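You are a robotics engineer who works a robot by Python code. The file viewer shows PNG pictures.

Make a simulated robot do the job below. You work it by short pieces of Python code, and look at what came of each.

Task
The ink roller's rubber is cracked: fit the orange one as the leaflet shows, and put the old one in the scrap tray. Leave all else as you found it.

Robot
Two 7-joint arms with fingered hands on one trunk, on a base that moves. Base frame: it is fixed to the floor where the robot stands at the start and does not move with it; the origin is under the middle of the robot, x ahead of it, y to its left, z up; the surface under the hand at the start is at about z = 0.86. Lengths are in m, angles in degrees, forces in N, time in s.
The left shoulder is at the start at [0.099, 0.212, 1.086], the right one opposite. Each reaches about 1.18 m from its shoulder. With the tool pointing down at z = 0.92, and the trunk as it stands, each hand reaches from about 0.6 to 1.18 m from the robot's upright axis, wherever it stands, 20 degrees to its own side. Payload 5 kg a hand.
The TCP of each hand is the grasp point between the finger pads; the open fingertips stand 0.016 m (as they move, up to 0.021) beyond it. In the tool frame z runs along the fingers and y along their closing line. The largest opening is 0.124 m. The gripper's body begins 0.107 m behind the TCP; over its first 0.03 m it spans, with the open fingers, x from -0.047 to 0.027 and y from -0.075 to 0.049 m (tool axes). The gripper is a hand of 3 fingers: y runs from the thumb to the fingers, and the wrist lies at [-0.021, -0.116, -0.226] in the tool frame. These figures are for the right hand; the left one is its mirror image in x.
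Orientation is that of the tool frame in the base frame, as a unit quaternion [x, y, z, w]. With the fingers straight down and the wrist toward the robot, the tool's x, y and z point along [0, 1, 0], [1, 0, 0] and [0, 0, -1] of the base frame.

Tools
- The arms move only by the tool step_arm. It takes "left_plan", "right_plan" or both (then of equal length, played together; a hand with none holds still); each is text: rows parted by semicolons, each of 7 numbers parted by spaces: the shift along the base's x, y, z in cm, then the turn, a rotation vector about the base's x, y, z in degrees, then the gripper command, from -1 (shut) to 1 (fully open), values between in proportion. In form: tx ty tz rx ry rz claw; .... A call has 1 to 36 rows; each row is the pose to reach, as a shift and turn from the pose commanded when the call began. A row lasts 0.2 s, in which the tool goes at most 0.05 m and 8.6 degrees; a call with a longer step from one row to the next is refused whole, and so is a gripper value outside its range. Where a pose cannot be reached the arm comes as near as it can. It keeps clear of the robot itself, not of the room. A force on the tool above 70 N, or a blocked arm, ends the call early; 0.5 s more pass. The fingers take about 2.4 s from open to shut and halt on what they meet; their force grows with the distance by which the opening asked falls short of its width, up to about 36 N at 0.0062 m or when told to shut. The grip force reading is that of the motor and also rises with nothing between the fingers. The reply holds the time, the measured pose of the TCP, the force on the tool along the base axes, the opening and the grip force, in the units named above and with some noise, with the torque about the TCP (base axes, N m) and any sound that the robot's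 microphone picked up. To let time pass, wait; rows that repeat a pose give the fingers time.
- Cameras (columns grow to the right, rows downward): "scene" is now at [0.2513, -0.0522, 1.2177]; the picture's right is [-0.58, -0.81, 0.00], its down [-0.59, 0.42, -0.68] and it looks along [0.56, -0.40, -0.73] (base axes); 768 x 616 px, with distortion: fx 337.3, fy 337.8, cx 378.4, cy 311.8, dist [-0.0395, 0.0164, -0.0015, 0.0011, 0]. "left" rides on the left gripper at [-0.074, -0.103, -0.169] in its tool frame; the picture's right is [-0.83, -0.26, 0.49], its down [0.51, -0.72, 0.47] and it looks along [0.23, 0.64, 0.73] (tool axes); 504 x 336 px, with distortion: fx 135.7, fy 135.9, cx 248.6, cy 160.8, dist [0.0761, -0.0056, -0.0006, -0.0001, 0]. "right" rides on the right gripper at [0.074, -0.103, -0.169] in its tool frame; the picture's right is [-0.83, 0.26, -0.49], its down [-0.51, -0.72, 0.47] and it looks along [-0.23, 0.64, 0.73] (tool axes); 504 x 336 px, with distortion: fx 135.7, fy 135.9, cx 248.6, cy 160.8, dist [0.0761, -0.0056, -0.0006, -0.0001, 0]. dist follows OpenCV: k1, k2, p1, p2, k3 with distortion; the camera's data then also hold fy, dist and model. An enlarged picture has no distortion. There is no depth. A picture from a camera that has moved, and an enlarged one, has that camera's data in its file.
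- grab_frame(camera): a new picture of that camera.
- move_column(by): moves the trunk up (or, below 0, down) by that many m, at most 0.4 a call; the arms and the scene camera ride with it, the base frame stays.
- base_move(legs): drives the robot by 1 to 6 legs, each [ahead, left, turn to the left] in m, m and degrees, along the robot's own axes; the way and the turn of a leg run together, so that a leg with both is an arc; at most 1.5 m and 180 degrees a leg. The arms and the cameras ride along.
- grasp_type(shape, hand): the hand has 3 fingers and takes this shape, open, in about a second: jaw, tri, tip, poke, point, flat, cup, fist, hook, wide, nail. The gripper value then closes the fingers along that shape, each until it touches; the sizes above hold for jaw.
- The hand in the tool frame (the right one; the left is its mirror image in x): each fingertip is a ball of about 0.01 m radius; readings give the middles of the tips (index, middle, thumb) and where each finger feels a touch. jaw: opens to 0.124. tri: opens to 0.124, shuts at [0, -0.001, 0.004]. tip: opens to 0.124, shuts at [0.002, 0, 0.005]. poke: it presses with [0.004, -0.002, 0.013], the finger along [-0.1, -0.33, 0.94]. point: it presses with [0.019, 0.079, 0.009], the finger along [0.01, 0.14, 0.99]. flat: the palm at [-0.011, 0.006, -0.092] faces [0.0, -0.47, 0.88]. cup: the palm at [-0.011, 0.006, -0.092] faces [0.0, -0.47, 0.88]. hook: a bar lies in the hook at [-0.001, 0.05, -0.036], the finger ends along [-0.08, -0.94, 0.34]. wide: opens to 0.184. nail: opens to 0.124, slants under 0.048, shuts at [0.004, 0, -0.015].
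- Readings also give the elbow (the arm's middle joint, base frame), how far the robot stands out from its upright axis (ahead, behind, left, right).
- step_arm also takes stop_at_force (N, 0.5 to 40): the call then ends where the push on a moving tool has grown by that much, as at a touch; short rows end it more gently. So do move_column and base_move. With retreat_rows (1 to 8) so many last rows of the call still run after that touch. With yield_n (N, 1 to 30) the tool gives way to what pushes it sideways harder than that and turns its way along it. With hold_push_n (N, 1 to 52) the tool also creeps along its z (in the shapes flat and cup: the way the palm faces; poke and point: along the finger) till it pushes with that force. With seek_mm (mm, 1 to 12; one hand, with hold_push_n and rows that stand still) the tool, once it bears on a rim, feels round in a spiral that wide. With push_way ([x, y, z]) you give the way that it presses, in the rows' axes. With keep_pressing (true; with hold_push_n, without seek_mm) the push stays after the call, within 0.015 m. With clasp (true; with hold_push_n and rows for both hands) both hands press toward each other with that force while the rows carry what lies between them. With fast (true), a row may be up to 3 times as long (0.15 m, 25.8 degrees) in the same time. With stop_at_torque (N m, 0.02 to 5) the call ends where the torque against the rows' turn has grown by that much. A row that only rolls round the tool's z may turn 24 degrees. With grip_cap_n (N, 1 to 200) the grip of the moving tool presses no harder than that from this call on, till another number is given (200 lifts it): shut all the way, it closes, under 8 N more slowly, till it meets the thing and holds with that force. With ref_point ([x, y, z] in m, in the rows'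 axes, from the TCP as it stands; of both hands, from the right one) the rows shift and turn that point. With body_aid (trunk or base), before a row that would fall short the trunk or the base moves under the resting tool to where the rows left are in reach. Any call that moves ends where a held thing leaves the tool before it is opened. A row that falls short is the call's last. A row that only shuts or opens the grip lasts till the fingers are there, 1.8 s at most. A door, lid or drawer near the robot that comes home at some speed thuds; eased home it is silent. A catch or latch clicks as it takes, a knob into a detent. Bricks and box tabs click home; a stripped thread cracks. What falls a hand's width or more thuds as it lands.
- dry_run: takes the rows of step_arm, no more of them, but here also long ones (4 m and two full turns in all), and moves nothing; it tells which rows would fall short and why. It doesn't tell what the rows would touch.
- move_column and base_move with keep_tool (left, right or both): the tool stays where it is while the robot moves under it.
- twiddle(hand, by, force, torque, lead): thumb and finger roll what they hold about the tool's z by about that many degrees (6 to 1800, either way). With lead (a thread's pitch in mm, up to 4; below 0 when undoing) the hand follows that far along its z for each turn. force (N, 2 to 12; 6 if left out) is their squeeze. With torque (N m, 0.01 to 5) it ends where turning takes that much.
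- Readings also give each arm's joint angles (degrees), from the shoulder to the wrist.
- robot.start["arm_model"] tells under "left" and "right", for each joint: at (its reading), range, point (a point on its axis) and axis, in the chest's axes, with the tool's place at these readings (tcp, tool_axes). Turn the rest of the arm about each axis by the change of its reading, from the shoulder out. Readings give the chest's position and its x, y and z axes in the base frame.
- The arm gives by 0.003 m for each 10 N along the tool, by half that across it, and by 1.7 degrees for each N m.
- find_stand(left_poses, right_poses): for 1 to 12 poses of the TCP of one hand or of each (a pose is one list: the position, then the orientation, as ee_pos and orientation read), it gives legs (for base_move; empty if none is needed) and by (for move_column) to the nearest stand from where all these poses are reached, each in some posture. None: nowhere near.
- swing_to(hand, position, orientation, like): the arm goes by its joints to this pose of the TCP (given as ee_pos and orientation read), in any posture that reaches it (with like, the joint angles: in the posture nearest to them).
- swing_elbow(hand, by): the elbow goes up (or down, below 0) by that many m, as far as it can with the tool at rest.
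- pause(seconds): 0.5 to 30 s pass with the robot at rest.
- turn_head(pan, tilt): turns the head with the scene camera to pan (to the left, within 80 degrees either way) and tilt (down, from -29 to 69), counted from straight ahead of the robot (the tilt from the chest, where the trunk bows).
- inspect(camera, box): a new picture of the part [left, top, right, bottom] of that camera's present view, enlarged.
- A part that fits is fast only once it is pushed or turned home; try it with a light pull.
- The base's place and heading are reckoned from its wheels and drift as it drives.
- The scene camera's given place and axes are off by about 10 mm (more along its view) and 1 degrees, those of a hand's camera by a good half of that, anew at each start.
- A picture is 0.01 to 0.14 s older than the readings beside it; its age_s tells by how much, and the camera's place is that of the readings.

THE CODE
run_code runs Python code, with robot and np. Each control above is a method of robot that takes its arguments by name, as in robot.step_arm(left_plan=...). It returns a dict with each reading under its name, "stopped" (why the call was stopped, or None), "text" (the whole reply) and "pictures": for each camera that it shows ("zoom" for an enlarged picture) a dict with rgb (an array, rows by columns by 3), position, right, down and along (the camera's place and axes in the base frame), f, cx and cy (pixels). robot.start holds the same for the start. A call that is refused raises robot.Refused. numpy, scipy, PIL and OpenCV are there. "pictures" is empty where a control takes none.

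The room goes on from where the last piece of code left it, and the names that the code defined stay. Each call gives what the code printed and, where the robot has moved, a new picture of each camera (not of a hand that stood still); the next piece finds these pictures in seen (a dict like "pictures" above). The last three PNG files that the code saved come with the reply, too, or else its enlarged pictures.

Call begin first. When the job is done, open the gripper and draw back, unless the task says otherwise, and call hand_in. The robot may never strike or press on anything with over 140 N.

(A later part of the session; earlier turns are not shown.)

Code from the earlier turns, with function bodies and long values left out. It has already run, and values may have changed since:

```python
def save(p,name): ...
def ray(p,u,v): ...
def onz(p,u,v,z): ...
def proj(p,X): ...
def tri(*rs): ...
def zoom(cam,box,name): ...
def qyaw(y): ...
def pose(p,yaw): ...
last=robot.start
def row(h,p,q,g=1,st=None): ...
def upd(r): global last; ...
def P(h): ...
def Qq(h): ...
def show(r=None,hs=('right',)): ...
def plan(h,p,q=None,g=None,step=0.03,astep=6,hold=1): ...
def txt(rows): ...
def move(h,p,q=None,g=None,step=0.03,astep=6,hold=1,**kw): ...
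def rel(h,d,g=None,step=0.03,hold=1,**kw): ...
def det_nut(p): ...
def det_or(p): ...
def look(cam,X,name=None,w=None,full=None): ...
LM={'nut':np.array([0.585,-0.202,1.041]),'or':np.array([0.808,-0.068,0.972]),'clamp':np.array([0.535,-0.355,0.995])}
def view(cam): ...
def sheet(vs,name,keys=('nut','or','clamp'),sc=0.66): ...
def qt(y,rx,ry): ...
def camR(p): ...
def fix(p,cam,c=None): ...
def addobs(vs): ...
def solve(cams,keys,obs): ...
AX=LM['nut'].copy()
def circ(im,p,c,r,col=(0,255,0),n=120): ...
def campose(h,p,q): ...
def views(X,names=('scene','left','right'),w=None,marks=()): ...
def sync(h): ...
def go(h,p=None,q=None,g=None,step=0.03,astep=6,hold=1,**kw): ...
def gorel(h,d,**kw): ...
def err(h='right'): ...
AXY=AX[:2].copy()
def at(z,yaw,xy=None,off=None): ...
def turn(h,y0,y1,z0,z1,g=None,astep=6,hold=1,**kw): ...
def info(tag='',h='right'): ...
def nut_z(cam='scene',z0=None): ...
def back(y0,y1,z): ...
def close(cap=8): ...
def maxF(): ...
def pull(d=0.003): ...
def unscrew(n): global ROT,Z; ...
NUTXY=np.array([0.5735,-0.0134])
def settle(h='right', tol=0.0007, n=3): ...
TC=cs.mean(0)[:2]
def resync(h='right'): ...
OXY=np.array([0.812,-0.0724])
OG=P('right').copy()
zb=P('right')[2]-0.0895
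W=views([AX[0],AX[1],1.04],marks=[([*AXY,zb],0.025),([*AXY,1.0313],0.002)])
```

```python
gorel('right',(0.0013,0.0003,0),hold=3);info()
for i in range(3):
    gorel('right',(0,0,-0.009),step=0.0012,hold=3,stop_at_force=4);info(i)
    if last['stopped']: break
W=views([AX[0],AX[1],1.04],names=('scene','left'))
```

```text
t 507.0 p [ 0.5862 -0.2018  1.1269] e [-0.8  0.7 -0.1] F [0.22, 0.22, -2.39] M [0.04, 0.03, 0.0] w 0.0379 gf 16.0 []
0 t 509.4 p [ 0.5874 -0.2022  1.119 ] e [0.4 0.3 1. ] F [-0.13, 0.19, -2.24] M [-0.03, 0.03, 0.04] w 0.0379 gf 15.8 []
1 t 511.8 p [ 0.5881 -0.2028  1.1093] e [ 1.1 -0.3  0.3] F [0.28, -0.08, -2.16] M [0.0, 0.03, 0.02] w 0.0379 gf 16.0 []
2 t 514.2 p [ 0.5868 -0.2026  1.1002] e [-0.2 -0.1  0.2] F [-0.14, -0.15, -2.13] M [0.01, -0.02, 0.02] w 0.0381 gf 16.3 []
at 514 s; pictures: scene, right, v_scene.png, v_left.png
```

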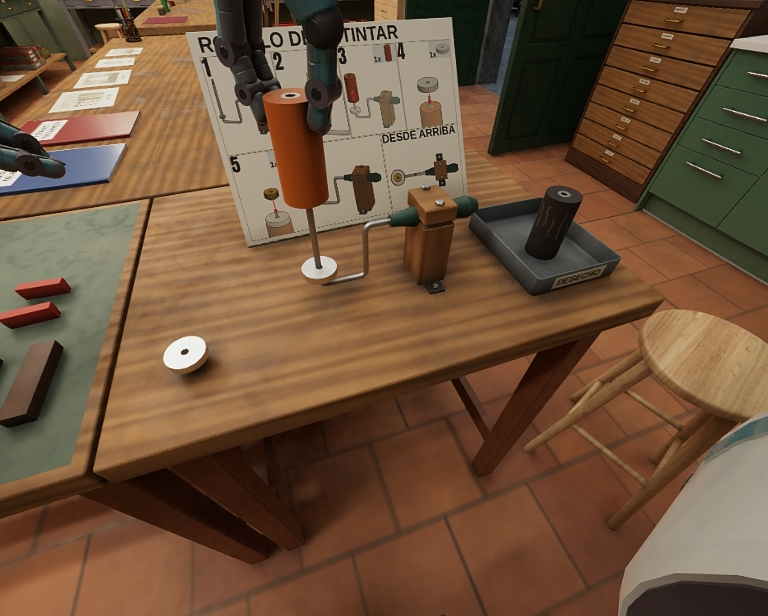

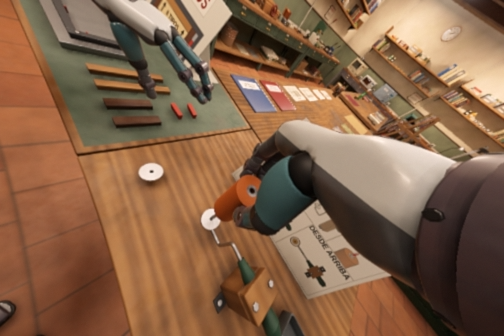

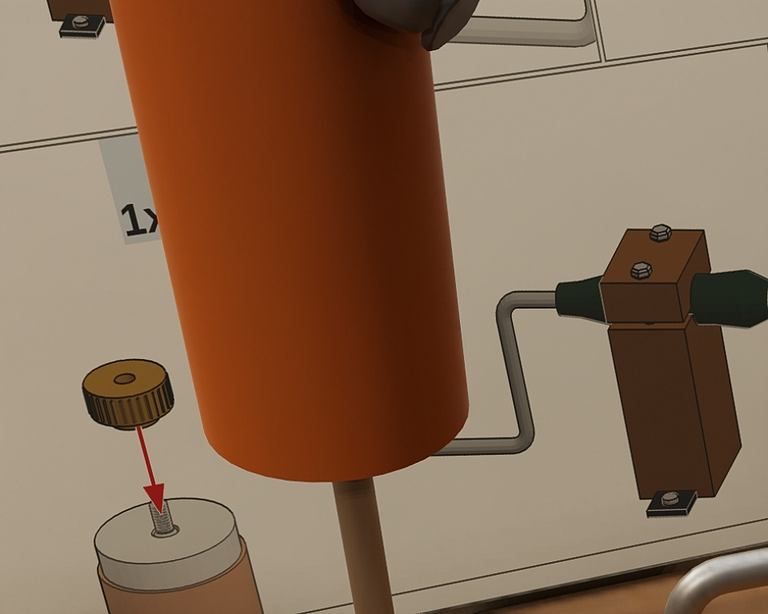

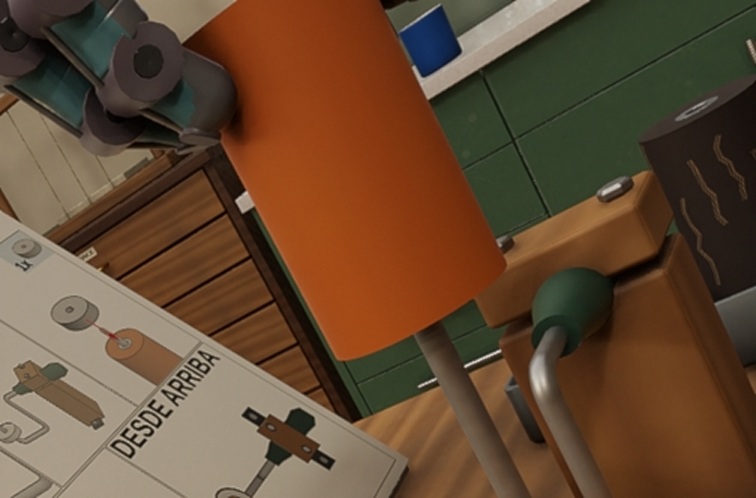

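```python
for i in range(6):
    f=np.array(last['right_mean force'])
    d=np.clip(f[:2]*0.00015,-0.0007,0.0007)*(np.abs(f[:2])>0.8)
    gorel('right',(d[0],d[1],-0.0155),step=0.003,hold=3,stop_at_force=6);info(i)
    if last['stopped']: break
else:
    gorel('right',(0,0,-0.014),step=0.001,hold=3,stop_at_force=5);upd(robot.pause(seconds=0.6));info('end')
W=views([AX[0],AX[1],0.96],w=200)
```

```text
0 t 516.2 p [ 0.5874 -0.2023  1.0849] e [0.4 0.2 0.4] F [0.27, -0.03, -2.61] M [-0.01, 0.01, 0.0] w 0.0381 gf 15.8 []
1 t 518.2 p [ 0.5873 -0.2012  1.0702] e [0.3 1.3 1.2] F [0.02, 0.16, -2.47] M [0.01, -0.03, -0.02] w 0.0381 gf 15.9 []
2 t 520.2 p [ 0.5869 -0.2018  1.0539] e [-0.1  0.7  0.4] F [-0.04, -0.18, -2.36] M [0.0, 0.02, 0.0] w 0.0381 gf 16.0 []
3 t 522.2 p [ 0.5863 -0.2031  1.0382] e [-0.7 -0.6  0.2] F [-0.01, -0.29, -2.57] M [0.0, 0.02, 0.02] w 0.0381 gf 16.2 []
4 t 524.2 p [ 0.5869 -0.204   1.0235] e [-0.1 -1.5  1. ] F [0.55, -0.02, -2.15] M [-0.03, 0.01, 0.03] w 0.0381 gf 16.1 []
5 t 526.2 p [ 0.5867 -0.2025  1.0077] e [-0.3  0.   0.7] F [-0.09, -0.04, -2.23] M [0.02, 0.0, 0.01] w 0.038 gf 15.8 []
STOP stopped in row 12 (right hand): the force on the tool changed by as much as was asked; the commanded pose now lies on the row's line, as far along as the tool got
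end t 529.8 p [ 0.5877 -0.2017  0.9994] e [0.  0.1 0. ] F [0.18, 0.14, -1.54] M [0.03, -0.01, -0.02] w 0.038 gf 16.0 []
at 530 s; pictures: scene, right, v_scene.png, v_left.png, v_right.png
```

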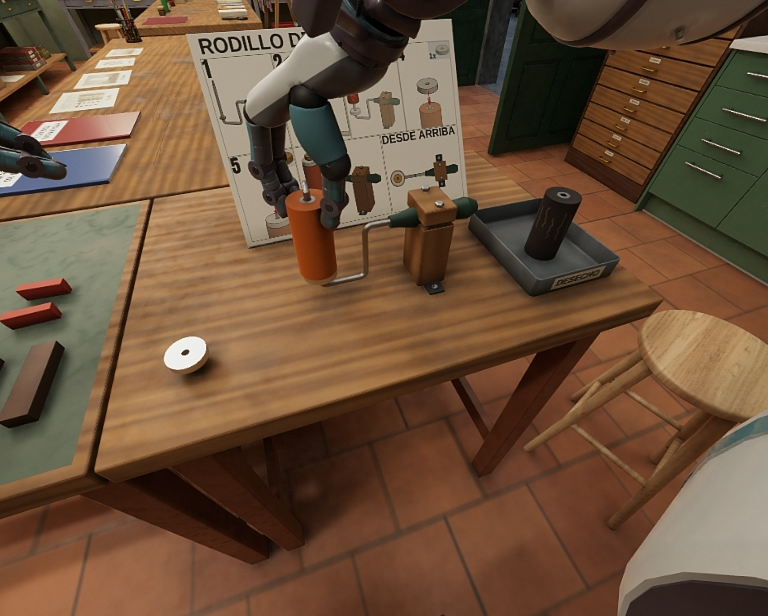

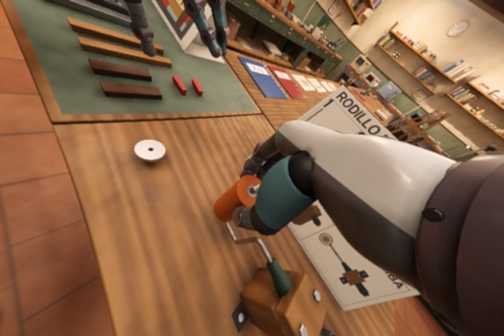

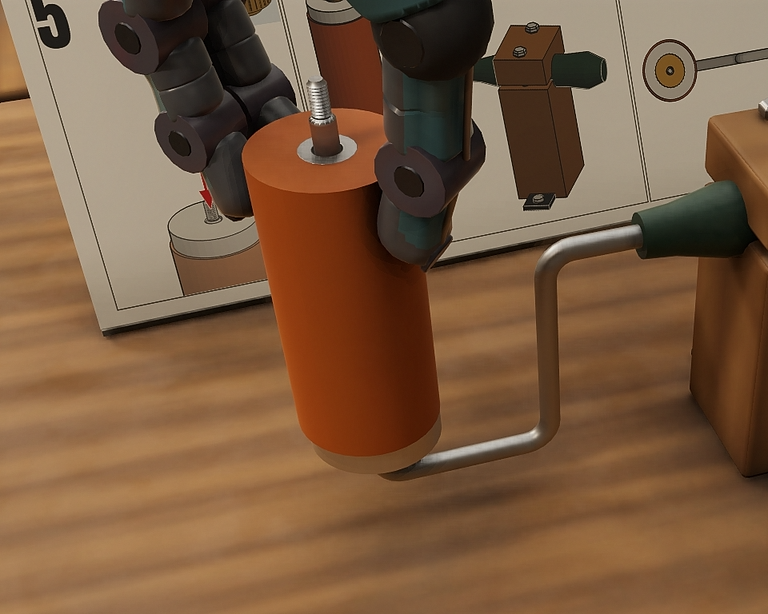

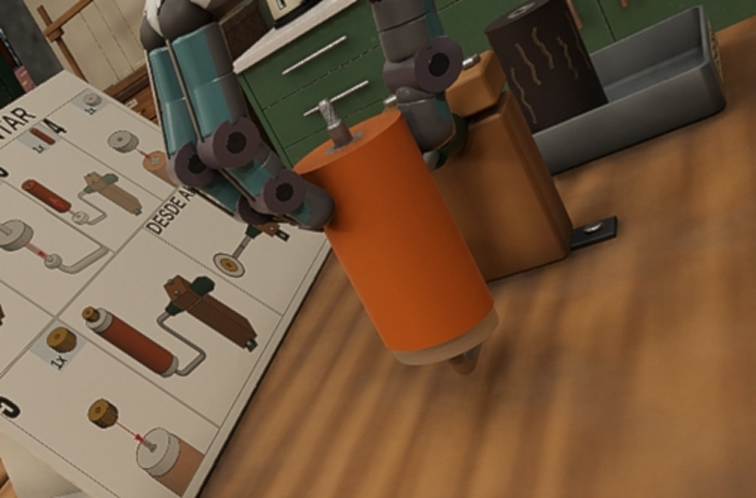

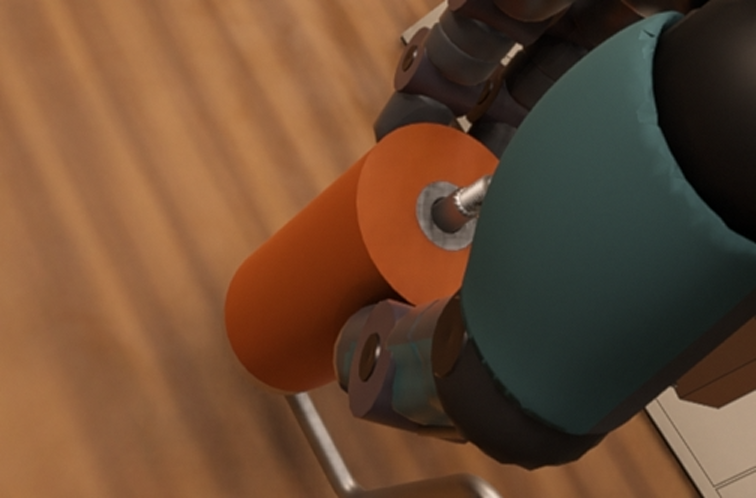

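```python
go('right',g=-0.2,hold=2);info()
go('right',g=0.2,hold=2,grip_cap_n=200)
gorel('right',(0,0,0.085),step=0.012,hold=1);info()
gorel('left',(0,0.08,0))
WXY=np.array([0.5727,-0.0135])
go('right',*at(1.085,20,WXY),step=0.025)
go('right',*at(0.92,20,WXY),step=0.02,hold=2);resync()
W=views([*WXY,0.88],marks=[([*WXY,0.8845],0.024),([*WXY,0.8845],0.0045)],names=('left','right'))
```

```text
t 531.3 p [ 0.5877 -0.2017  0.9994] e [0.  0.1 0. ] F [0.17, 0.27, -0.37] M [-0.02, 0.0, -0.02] w 0.0497 gf 0.0 []
 t 534.7 p [ 0.5884 -0.2014  1.085 ] e [0.7 0.4 0.6] F [-0.4, -0.2, 0.0] M [0.0, 0.01, 0.0] w 0.0735 gf 0.0 []
drift (array([ 0.3,  0.8, -0.1]), array([-0.03,  0.16, -0.05]))
at 541 s; pictures: scene, right, left, v_left.png, v_right.png
```

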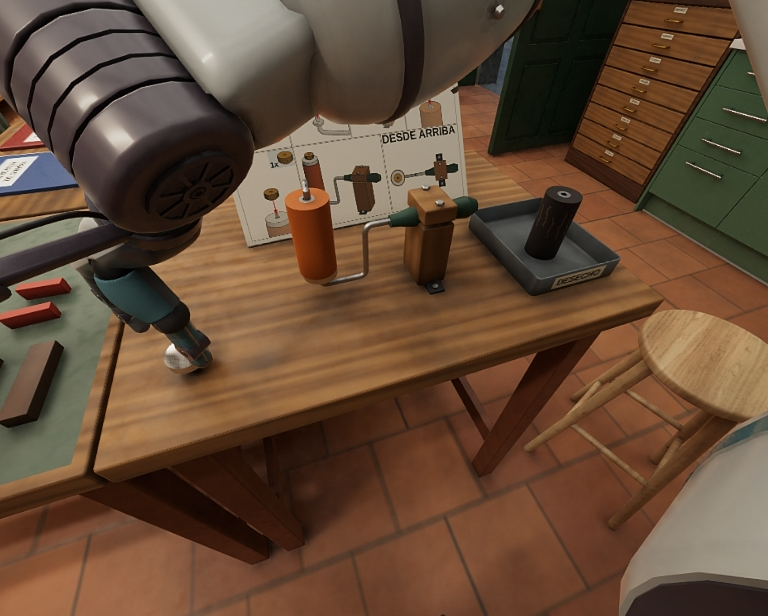

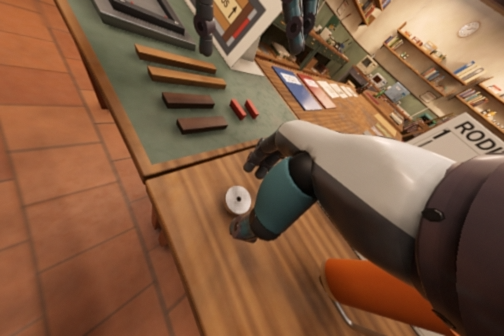

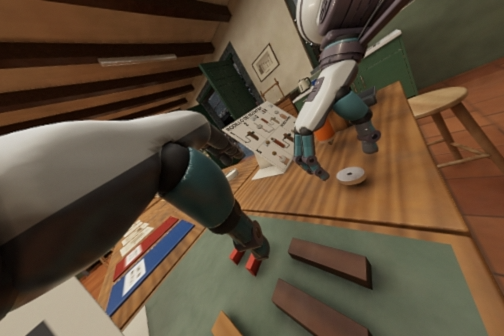

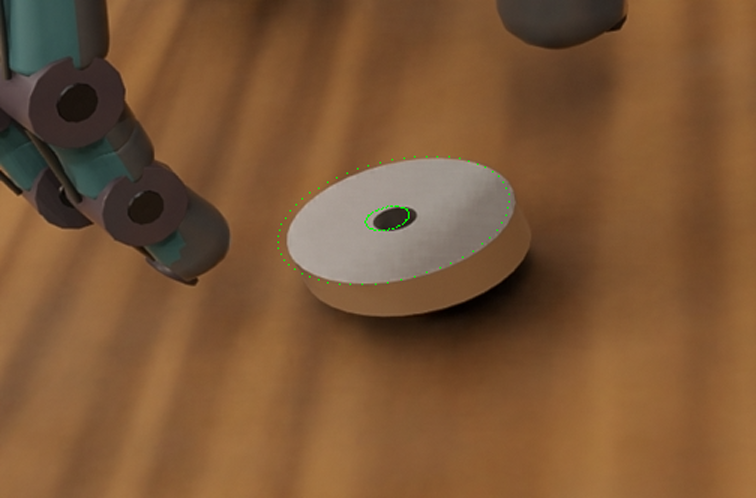

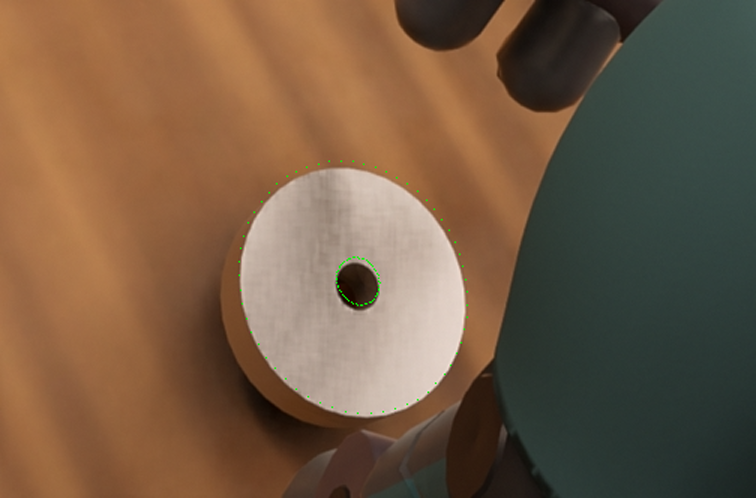

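```python
WXY=np.array([0.5722,-0.0137])
go('right',*at(0.8843,20,WXY),step=0.006,hold=3);settle(tol=0.0009);info()
close(7);go('right',hold=2);info();print(last['right_fingertips'],last.get('right_touch'))
WG=P('right').copy()
gorel('right',(0,0,0.02),step=0.003,hold=3);info()
W=views([*WXY,0.885],names=('left','right'),marks=[([*WXY,0.8845+P('right')[2]-WG[2]],0.024)])
```

```text
t 546.8 p [ 0.5705 -0.0139  0.8848] e [-0.9  0.1  0.5] F [-0.01, -0.11, 0.3] M [-0.01, 0.02, 0.0] w 0.0735 gf 0.1 []
 t 550.4 p [ 0.5705 -0.0139  0.8848] e [-0.9  0.1  0.5] F [-0.1, 0.25, 0.38] M [0.0, 0.0, 0.03] w 0.0356 gf 6.5 []
[[0.0119, 0.0261, 0.0051], [-0.0119, 0.0262, 0.0041], [0.001, -0.0333, 0.004]] [[0.0093, 0.0182, 0.0043], [-0.0099, 0.0188, 0.0047], [-0.0013, -0.0254, 0.0049]]
 t 552.6 p [ 0.5699 -0.0158  0.9044] e [-1.5 -1.8  0.1] F [0.3, 0.15, -0.29] M [0.0, 0.03, 0.01] w 0.0356 gf 6.4 []
at 553 s; pictures: scene, right, v_left.png, v_right.png
```

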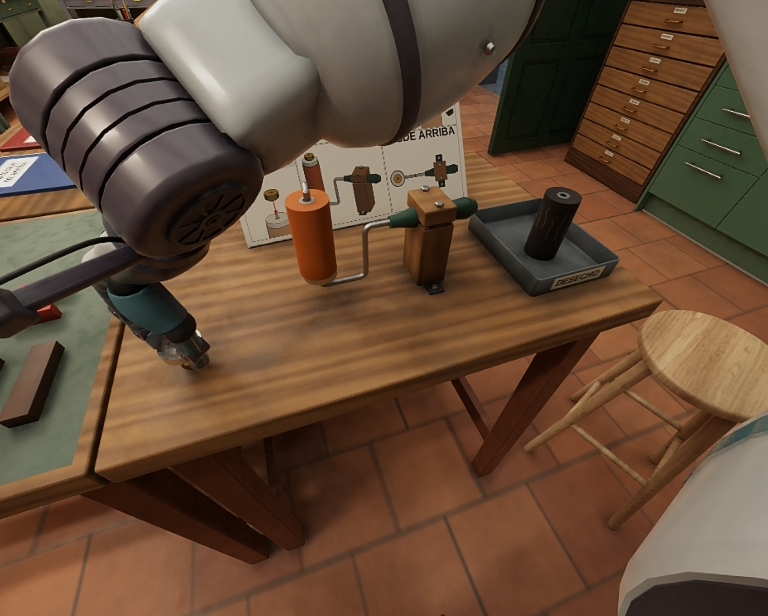

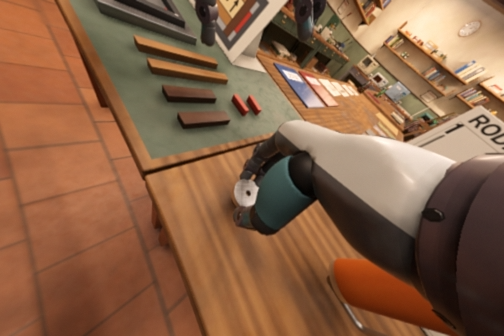

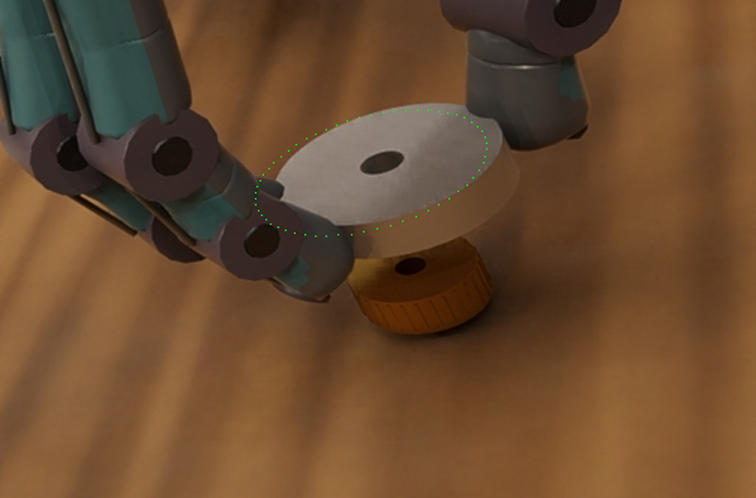

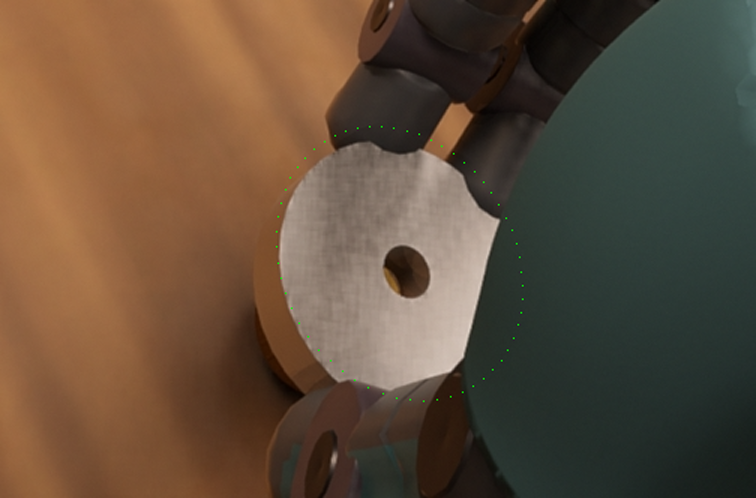

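```python
go('right',*at(1.085,20,WXY),step=0.02)
go('right',*at(1.085,20),step=0.02,hold=2)
gorel('left',(0,-0.08,0))
go('right',*at(1.049,20),step=0.006,hold=3);settle(tol=0.0009);info()
zt=P('right')[2]-0.0003
W=views([AX[0],AX[1],1.04],marks=[([*AXY,zt],0.024),([*AXY,zt],0.0045),([*AXY,1.0313],0.002)])
```

```text
t 564.5 p [ 0.5857 -0.2028  1.0482] e [ 0.   0.  -0.8] F [-0.06, 0.24, 0.08] M [-0.08, 0.0, 0.05] w 0.0359 gf 6.5 []
at 565 s; pictures: scene, right, left, v_scene.png, v_left.png, v_right.png
```

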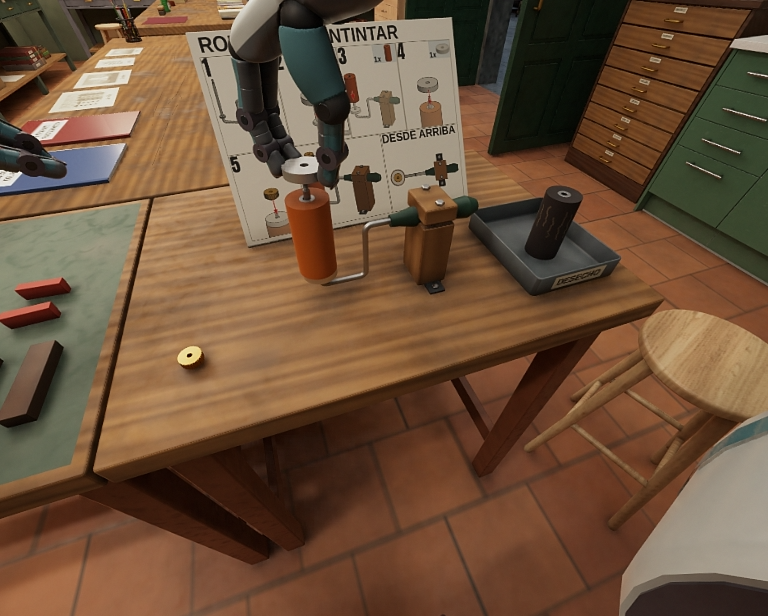

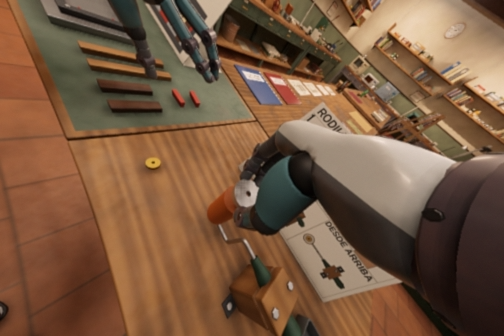

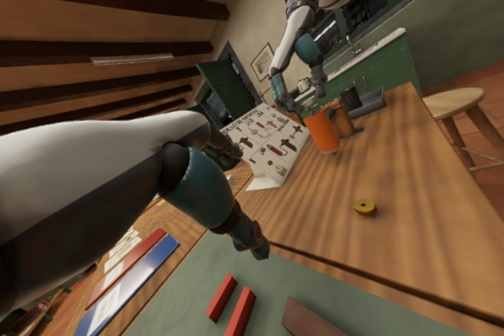

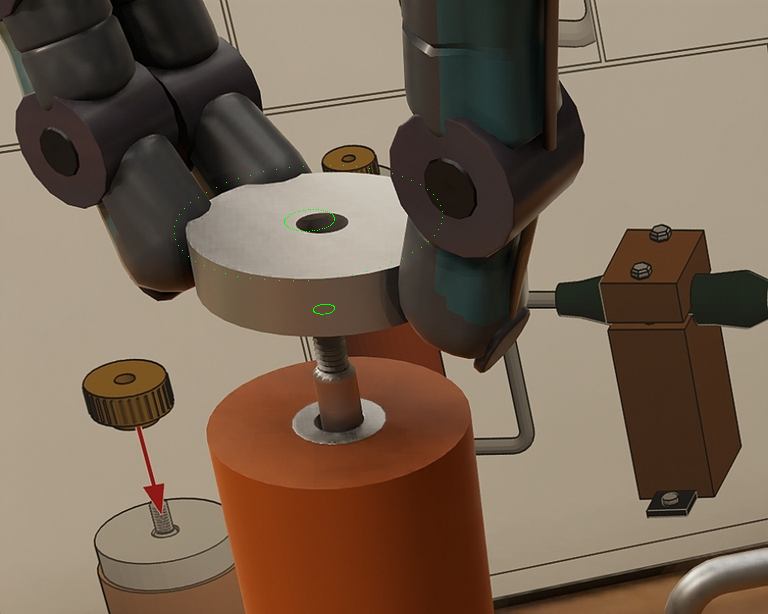

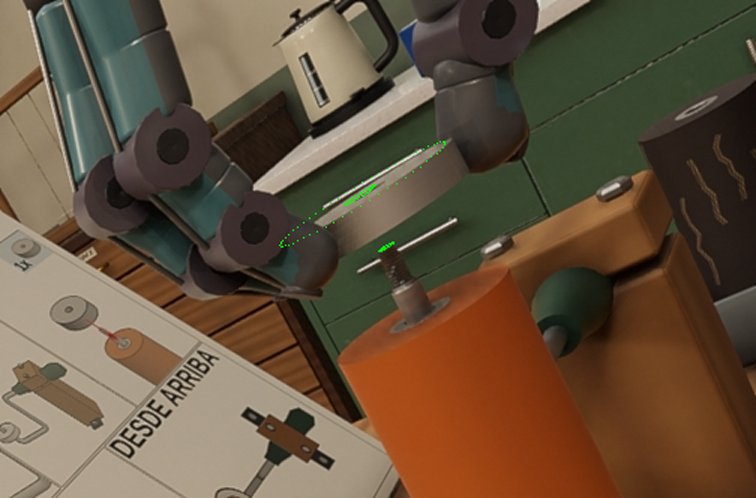

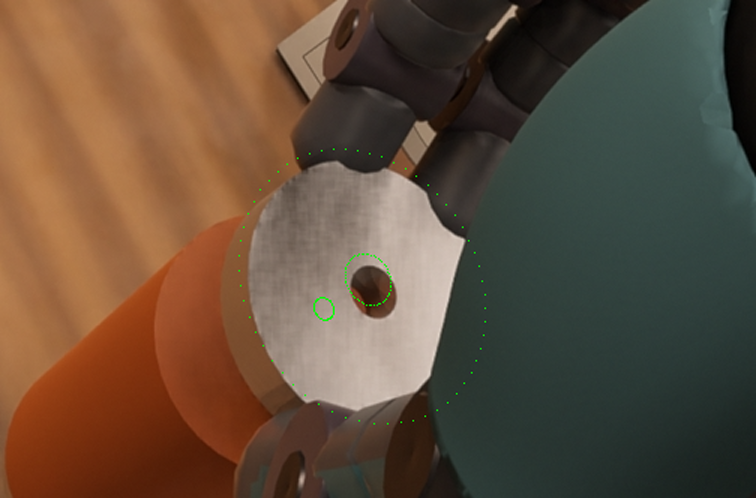

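```python
Xw,e=tri(ray(W['scene'],322,223),ray(W['right'],373/1.5,292/1.5),ray(W['left'],369/1.5,190/1.5));print(Xw,e)
Xs,e=tri(ray(W['scene'],334,372),ray(W['left'],404/1.5,286/1.5));print('shoulder',Xs,e)
d=Xs[:2]-Xw[:2];print(d)
gorel('right',(d[0],d[1],0),hold=3);info()
for i in range(2):
    gorel('right',(0,0,-0.0095),step=0.001,hold=3,stop_at_force=3);info(i)
    if last['stopped']: break
W=views([AX[0],AX[1],1.03])
```

```text
[ 0.5845 -0.2044  1.0477] [0.0003, 0.0008, 0.0008]
shoulder [ 0.5869 -0.2028  1.0184] [0.0, 0.0]
[0.0025 0.0016]
 t 565.4 p [ 0.5875 -0.2015  1.0478] e [-0.6 -0.2 -1.2] F [-0.34, -0.02, -0.39] M [0.0, 0.0, 0.02] w 0.0359 gf 7.1 []
0 t 568.2 p [ 0.5873 -0.2022  1.0397] e [-0.8 -0.9  0.2] F [-0.08, -0.22, -0.66] M [0.01, 0.0, 0.01] w 0.0348 gf 7.6 []
1 t 571.0 p [ 0.5864 -0.2004  1.0303] e [-1.7  0.9  0.3] F [0.6, 0.04, 0.19] M [0.01, -0.04, 0.05] w 0.0347 gf 7.0 []
at 571 s; pictures: scene, right, v_scene.png, v_left.png, v_right.png
```

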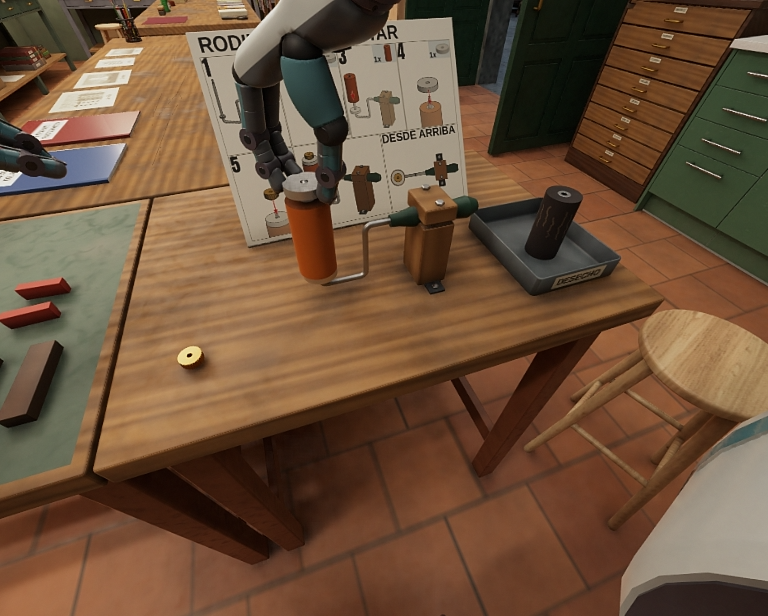

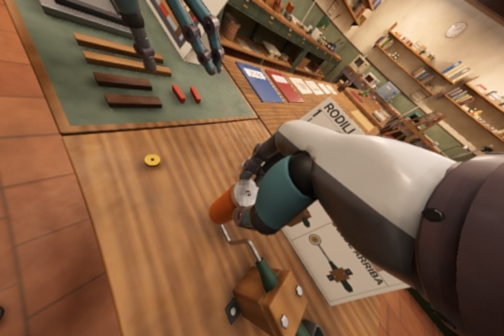

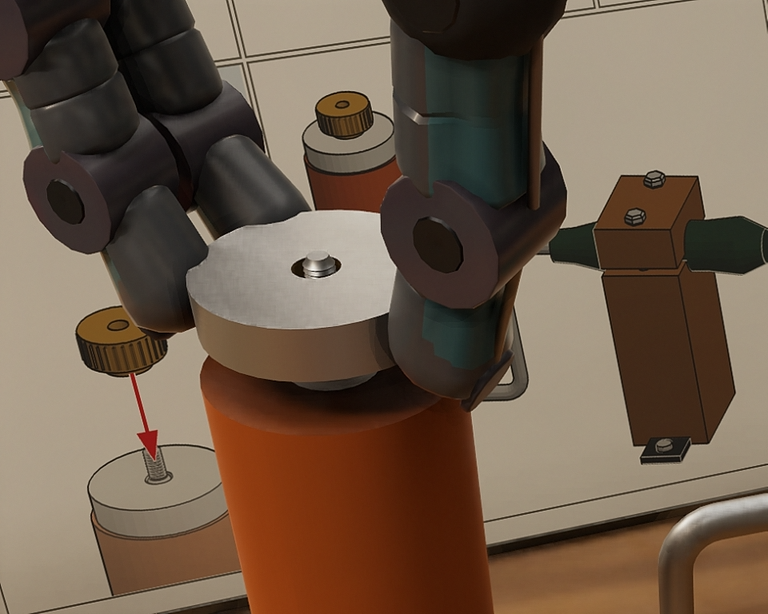

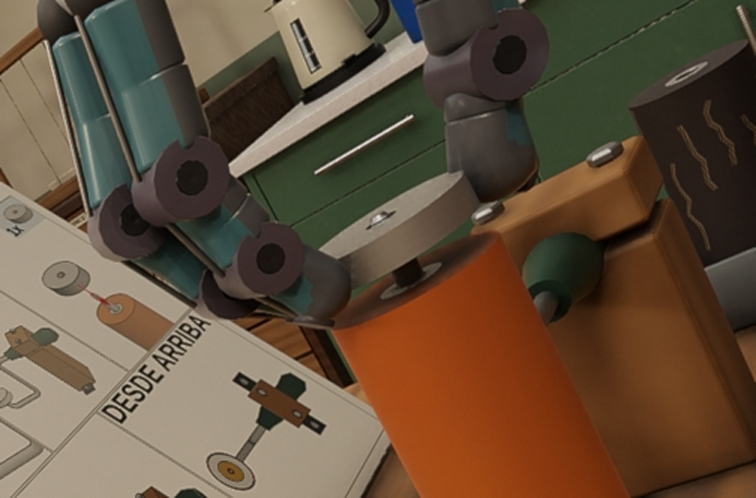

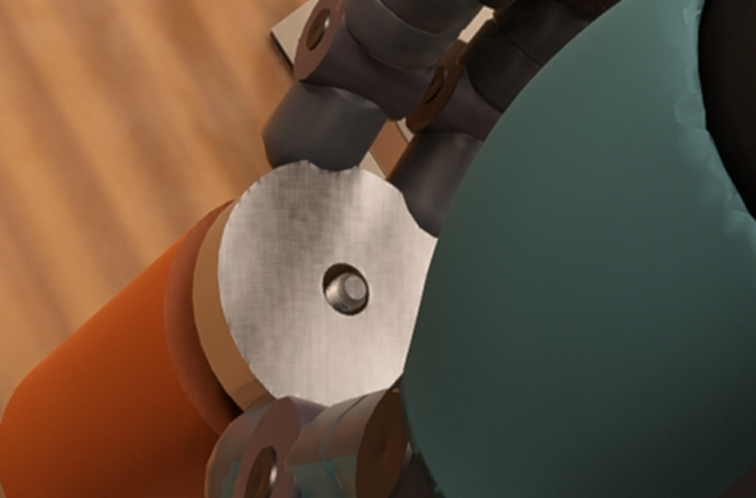

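```python
gorel('right',(0,-0.0003,-0.013),step=0.0008,hold=3,stop_at_force=3);upd(robot.pause(seconds=0.6));info()
if P('right')[2]<1.0225:
    go('right',g=-0.25,hold=2);info()
    go('right',g=0.1,hold=2,grip_cap_n=200)
    gorel('right',(0,0,0.06),step=0.01,hold=2);info()
W=views([AX[0],AX[1],1.02],marks=[([*AXY,1.0195],0.024)])
```

```text
STOP stopped in row 16 (right hand): the force on the tool changed by as much as was asked; the commanded pose now lies on the row's line, as far along as the tool got
 t 575.2 p [ 0.5871 -0.2012  1.0207] e [0. 0. 0.] F [0.29, 0.01, 1.01] M [0.02, -0.04, -0.03] w 0.0353 gf 7.3 []
 t 576.8 p [ 0.587  -0.2013  1.0204] e [-0.1 -0.1 -0.3] F [0.12, -0.12, 0.38] M [-0.03, 0.01, -0.01] w 0.046 gf 0.1 []
 t 579.9 p [ 0.5863 -0.2013  1.0788] e [-0.8 -0.1 -1.9] F [-0.13, 0.13, -0.47] M [0.02, 0.0, 0.01] w 0.0675 gf 0.1 []
at 580 s; pictures: scene, right, v_scene.png, v_left.png, v_right.png
```

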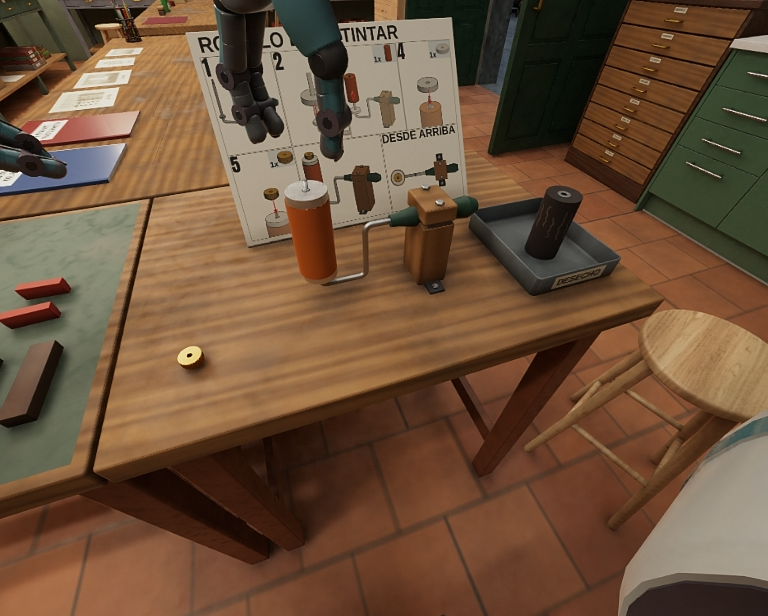

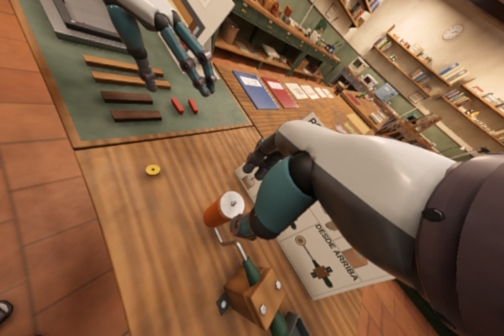

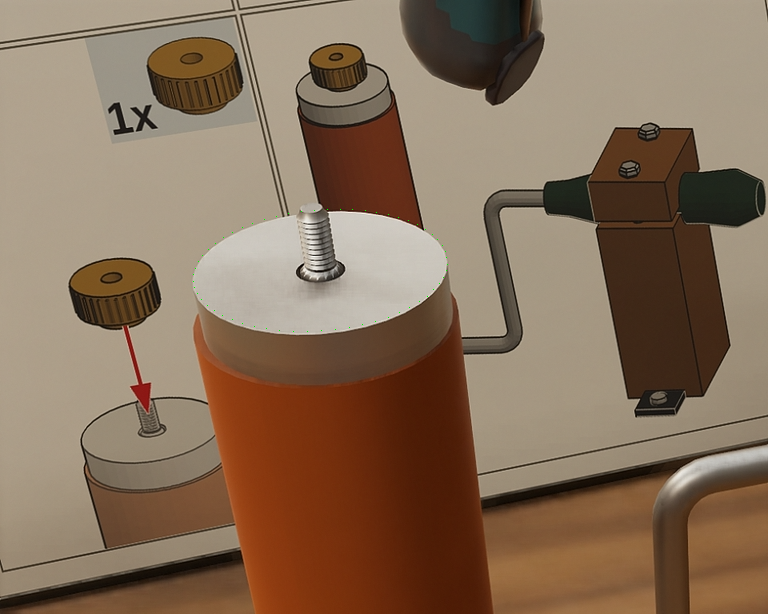

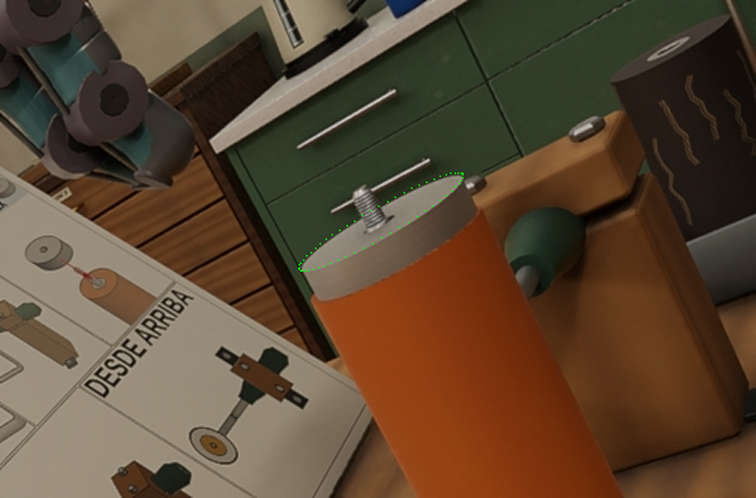

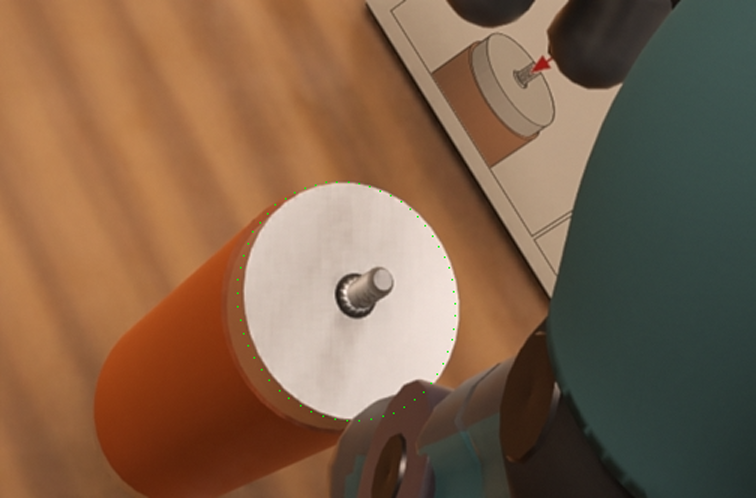

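```python
gorel('left',(0,0.08,0))
OFF=np.array([0,0.0012,0])
go('right',*at(1.085,20,NUTXY),step=0.025,g=-0.25)
go('right',*at(0.905,20,NUTXY),step=0.02,hold=2);resync()
W=views([*NUTXY,0.875],marks=[([*NUTXY,0.8745],0.014)],names=('left','right'))
for c in W:
    e=det_nut(W[c]);print(c,e and onz(W[c],*e[0],0.8745))
```

```text
drift (array([ 0.2, -0.1,  1.1]), array([ 0.19, -0.13, -0.05]))
left [ 0.5725 -0.0125  0.8745]
right [ 0.5731 -0.016   0.8745]
at 587 s; pictures: scene, right, left, v_left.png, v_right.png
```

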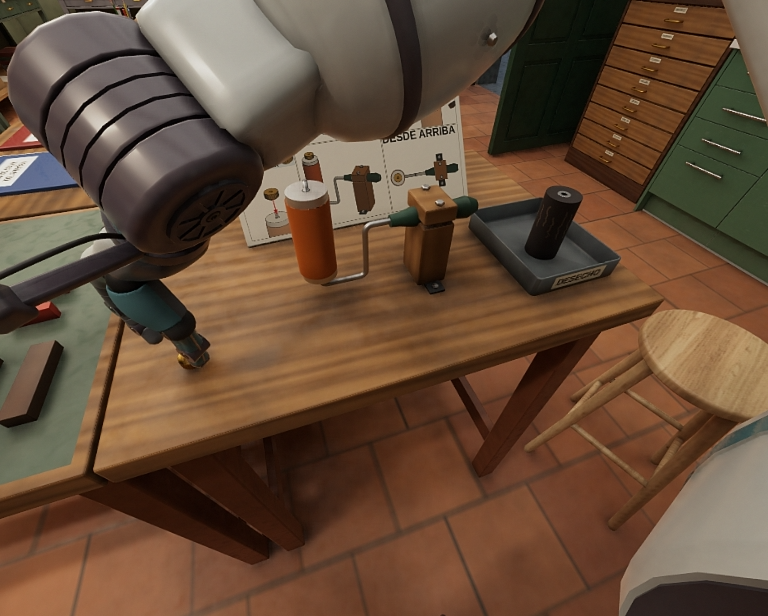

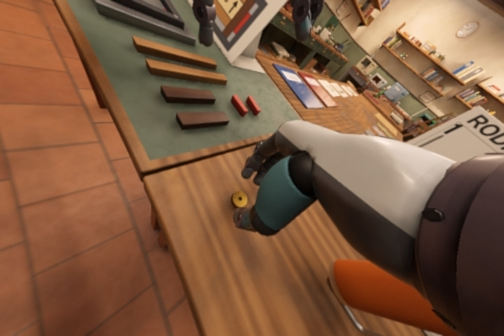

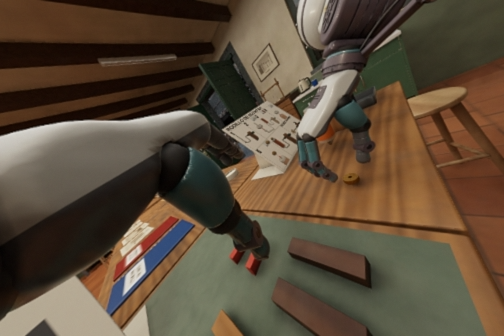

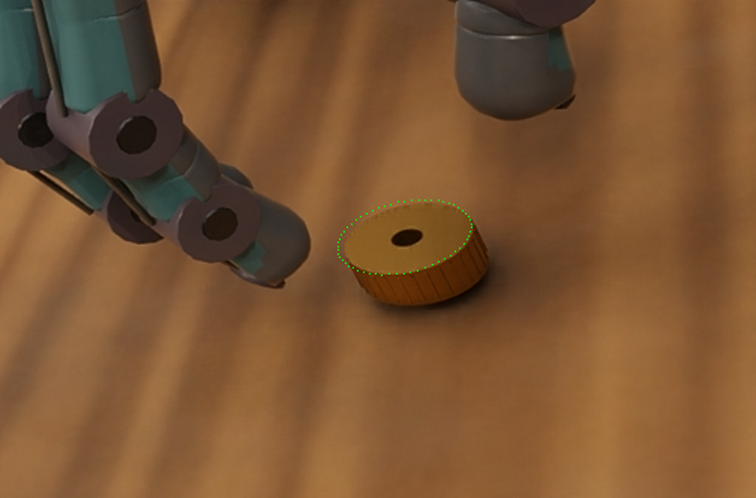

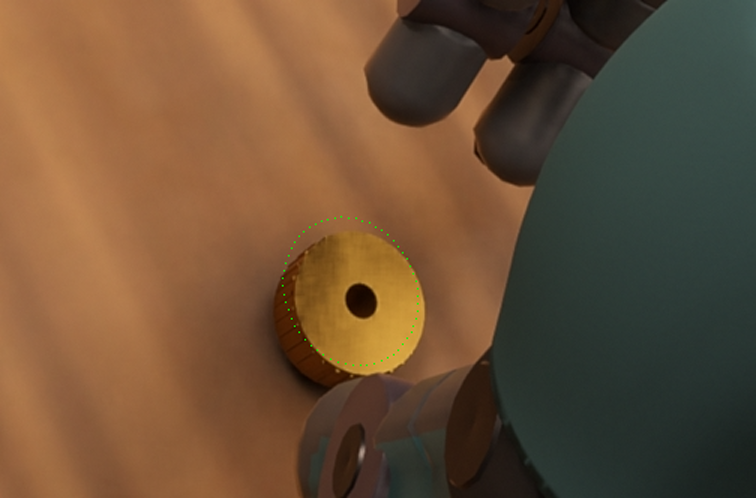

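```python
def nut_rel(z):
    upd(robot.pause(seconds=0.5))
    p=fix(look('right',[*P('right')[:2],z]),'right');e=det_nut(p)
    if e is None: return None
    return onz(p,*e[0],z)
go('right',*at(0.884,20,[0.573,-0.0145]),step=0.005,hold=3)
X=nut_rel(0.8745);print(X,Qq('right').inv().apply(X-P('right')))
d=X[:2]-(P('right')+Qq('right').apply(OFF))[:2];print(d)
gorel('right',(d[0],d[1],0),hold=2)
gorel('right',(0,0,-0.011),step=0.001,hold=2,stop_at_force=2);info()
X=nut_rel(0.8745);print(X,Qq('right').inv().apply(X-P('right')));info()
W=views([*NUTXY,0.875],names=('left','right'))
```

```text
[ 0.5727 -0.0159  0.8745] [-0.0013 -0.0002  0.0091]
[-0.0009 -0.0016]
STOP stopped in row 9 (right hand): the force on the tool changed by as much as was asked; the commanded pose now lies on the row's line, as far along as the tool got
 t 592.1 p [ 0.5703 -0.0176  0.8761] e [0. 0. 0.] F [0.3, 1.1, -0.5] M [0.01, 0.0, 0.0] w 0.0459 gf 0.1 []
[ 0.5736 -0.0155  0.8745] [0.0008 0.0038 0.0016]
 t 592.6 p [ 0.5703 -0.0175  0.8761] e [0.  0.1 0. ] F [-0.09, -0.27, 0.48] M [0.02, 0.04, 0.01] w 0.0459 gf 0.1 []
at 593 s; pictures: scene, right, v_left.png, v_right.png
```

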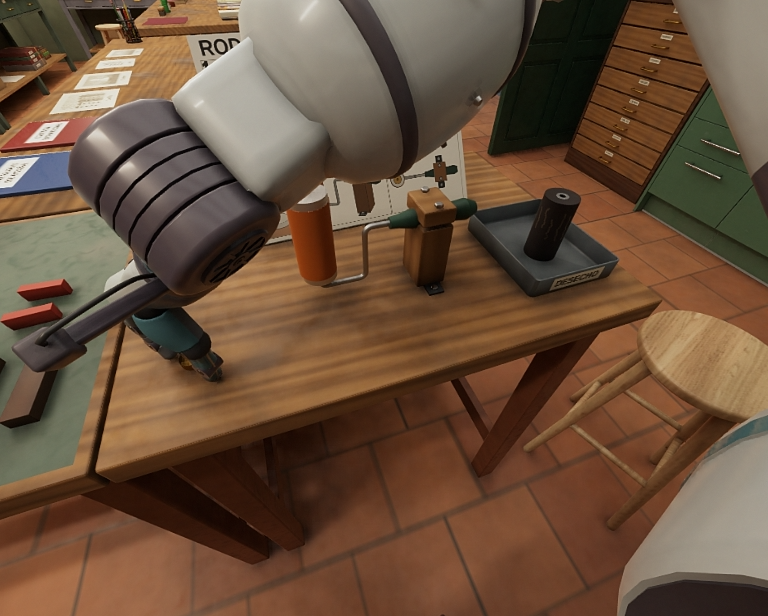

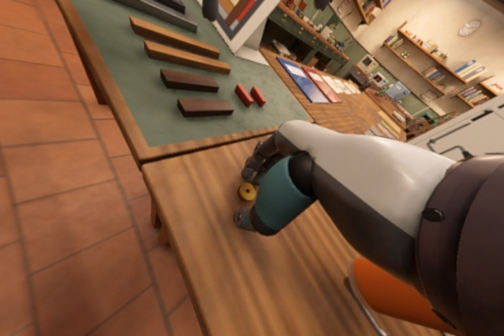

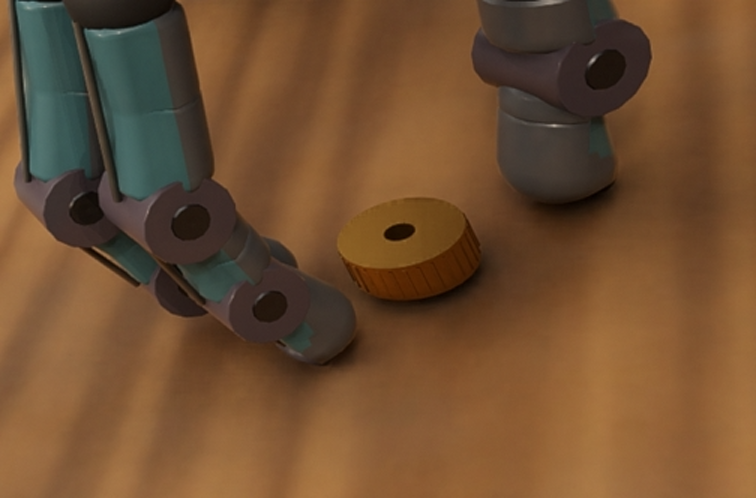

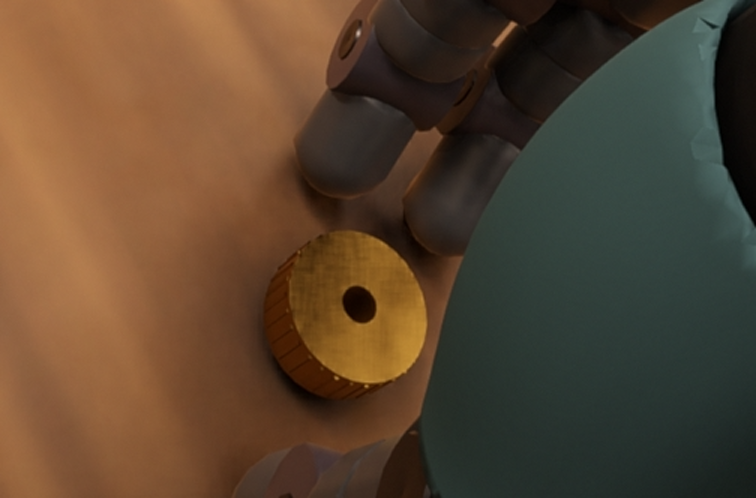

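```python
gorel('right',(0.0018,0.0013,0.0002),hold=3)
X=nut_rel(0.8745);print(X,Qq('right').inv().apply(X-P('right')));info()
close(6);go('right',hold=2,grip_cap_n=8);info();print(last['right_fingertips'],last.get('right_touch'))
NG=P('right').copy()
gorel('right',(0,0,0.02),step=0.003,hold=3);info()
W=views([*NUTXY,0.89],names=('left','right'),marks=[([*(P('right')+Qq('right').apply(OFF))[:2],0.8745+P('right')[2]-NG[2]],0.014)])
```

```text
[ 0.5725 -0.0144  0.8745] [0.0009 0.     0.0019]
 t 594.0 p [ 0.5728 -0.0153  0.8764] e [0.7 1.  0.1] F [-0.02, 0.02, -0.17] M [0.0, 0.02, -0.01] w 0.0459 gf 0.0 []
 t 596.7 p [ 0.5727 -0.0152  0.8766] e [0.6 1.1 0.3] F [-0.27, -0.01, 1.13] M [-0.02, 0.03, 0.02] w 0.0165 gf 6.6 []
[[0.0133, 0.0174, 0.0055], [-0.0132, 0.0167, 0.0054], [0.0005, -0.0203, 0.0046]] [[0.0071, 0.0118, 0.0054], [-0.0071, 0.0108, 0.0046], [0.0011, -0.0133, 0.0048]]
 t 598.8 p [ 0.5724 -0.0151  0.8957] e [ 0.3  1.2 -0.6] F [0.06, -0.26, -0.6] M [-0.01, 0.0, -0.03] w 0.0157 gf 8.0 []
at 599 s; pictures: scene, right, v_left.png, v_right.png
```

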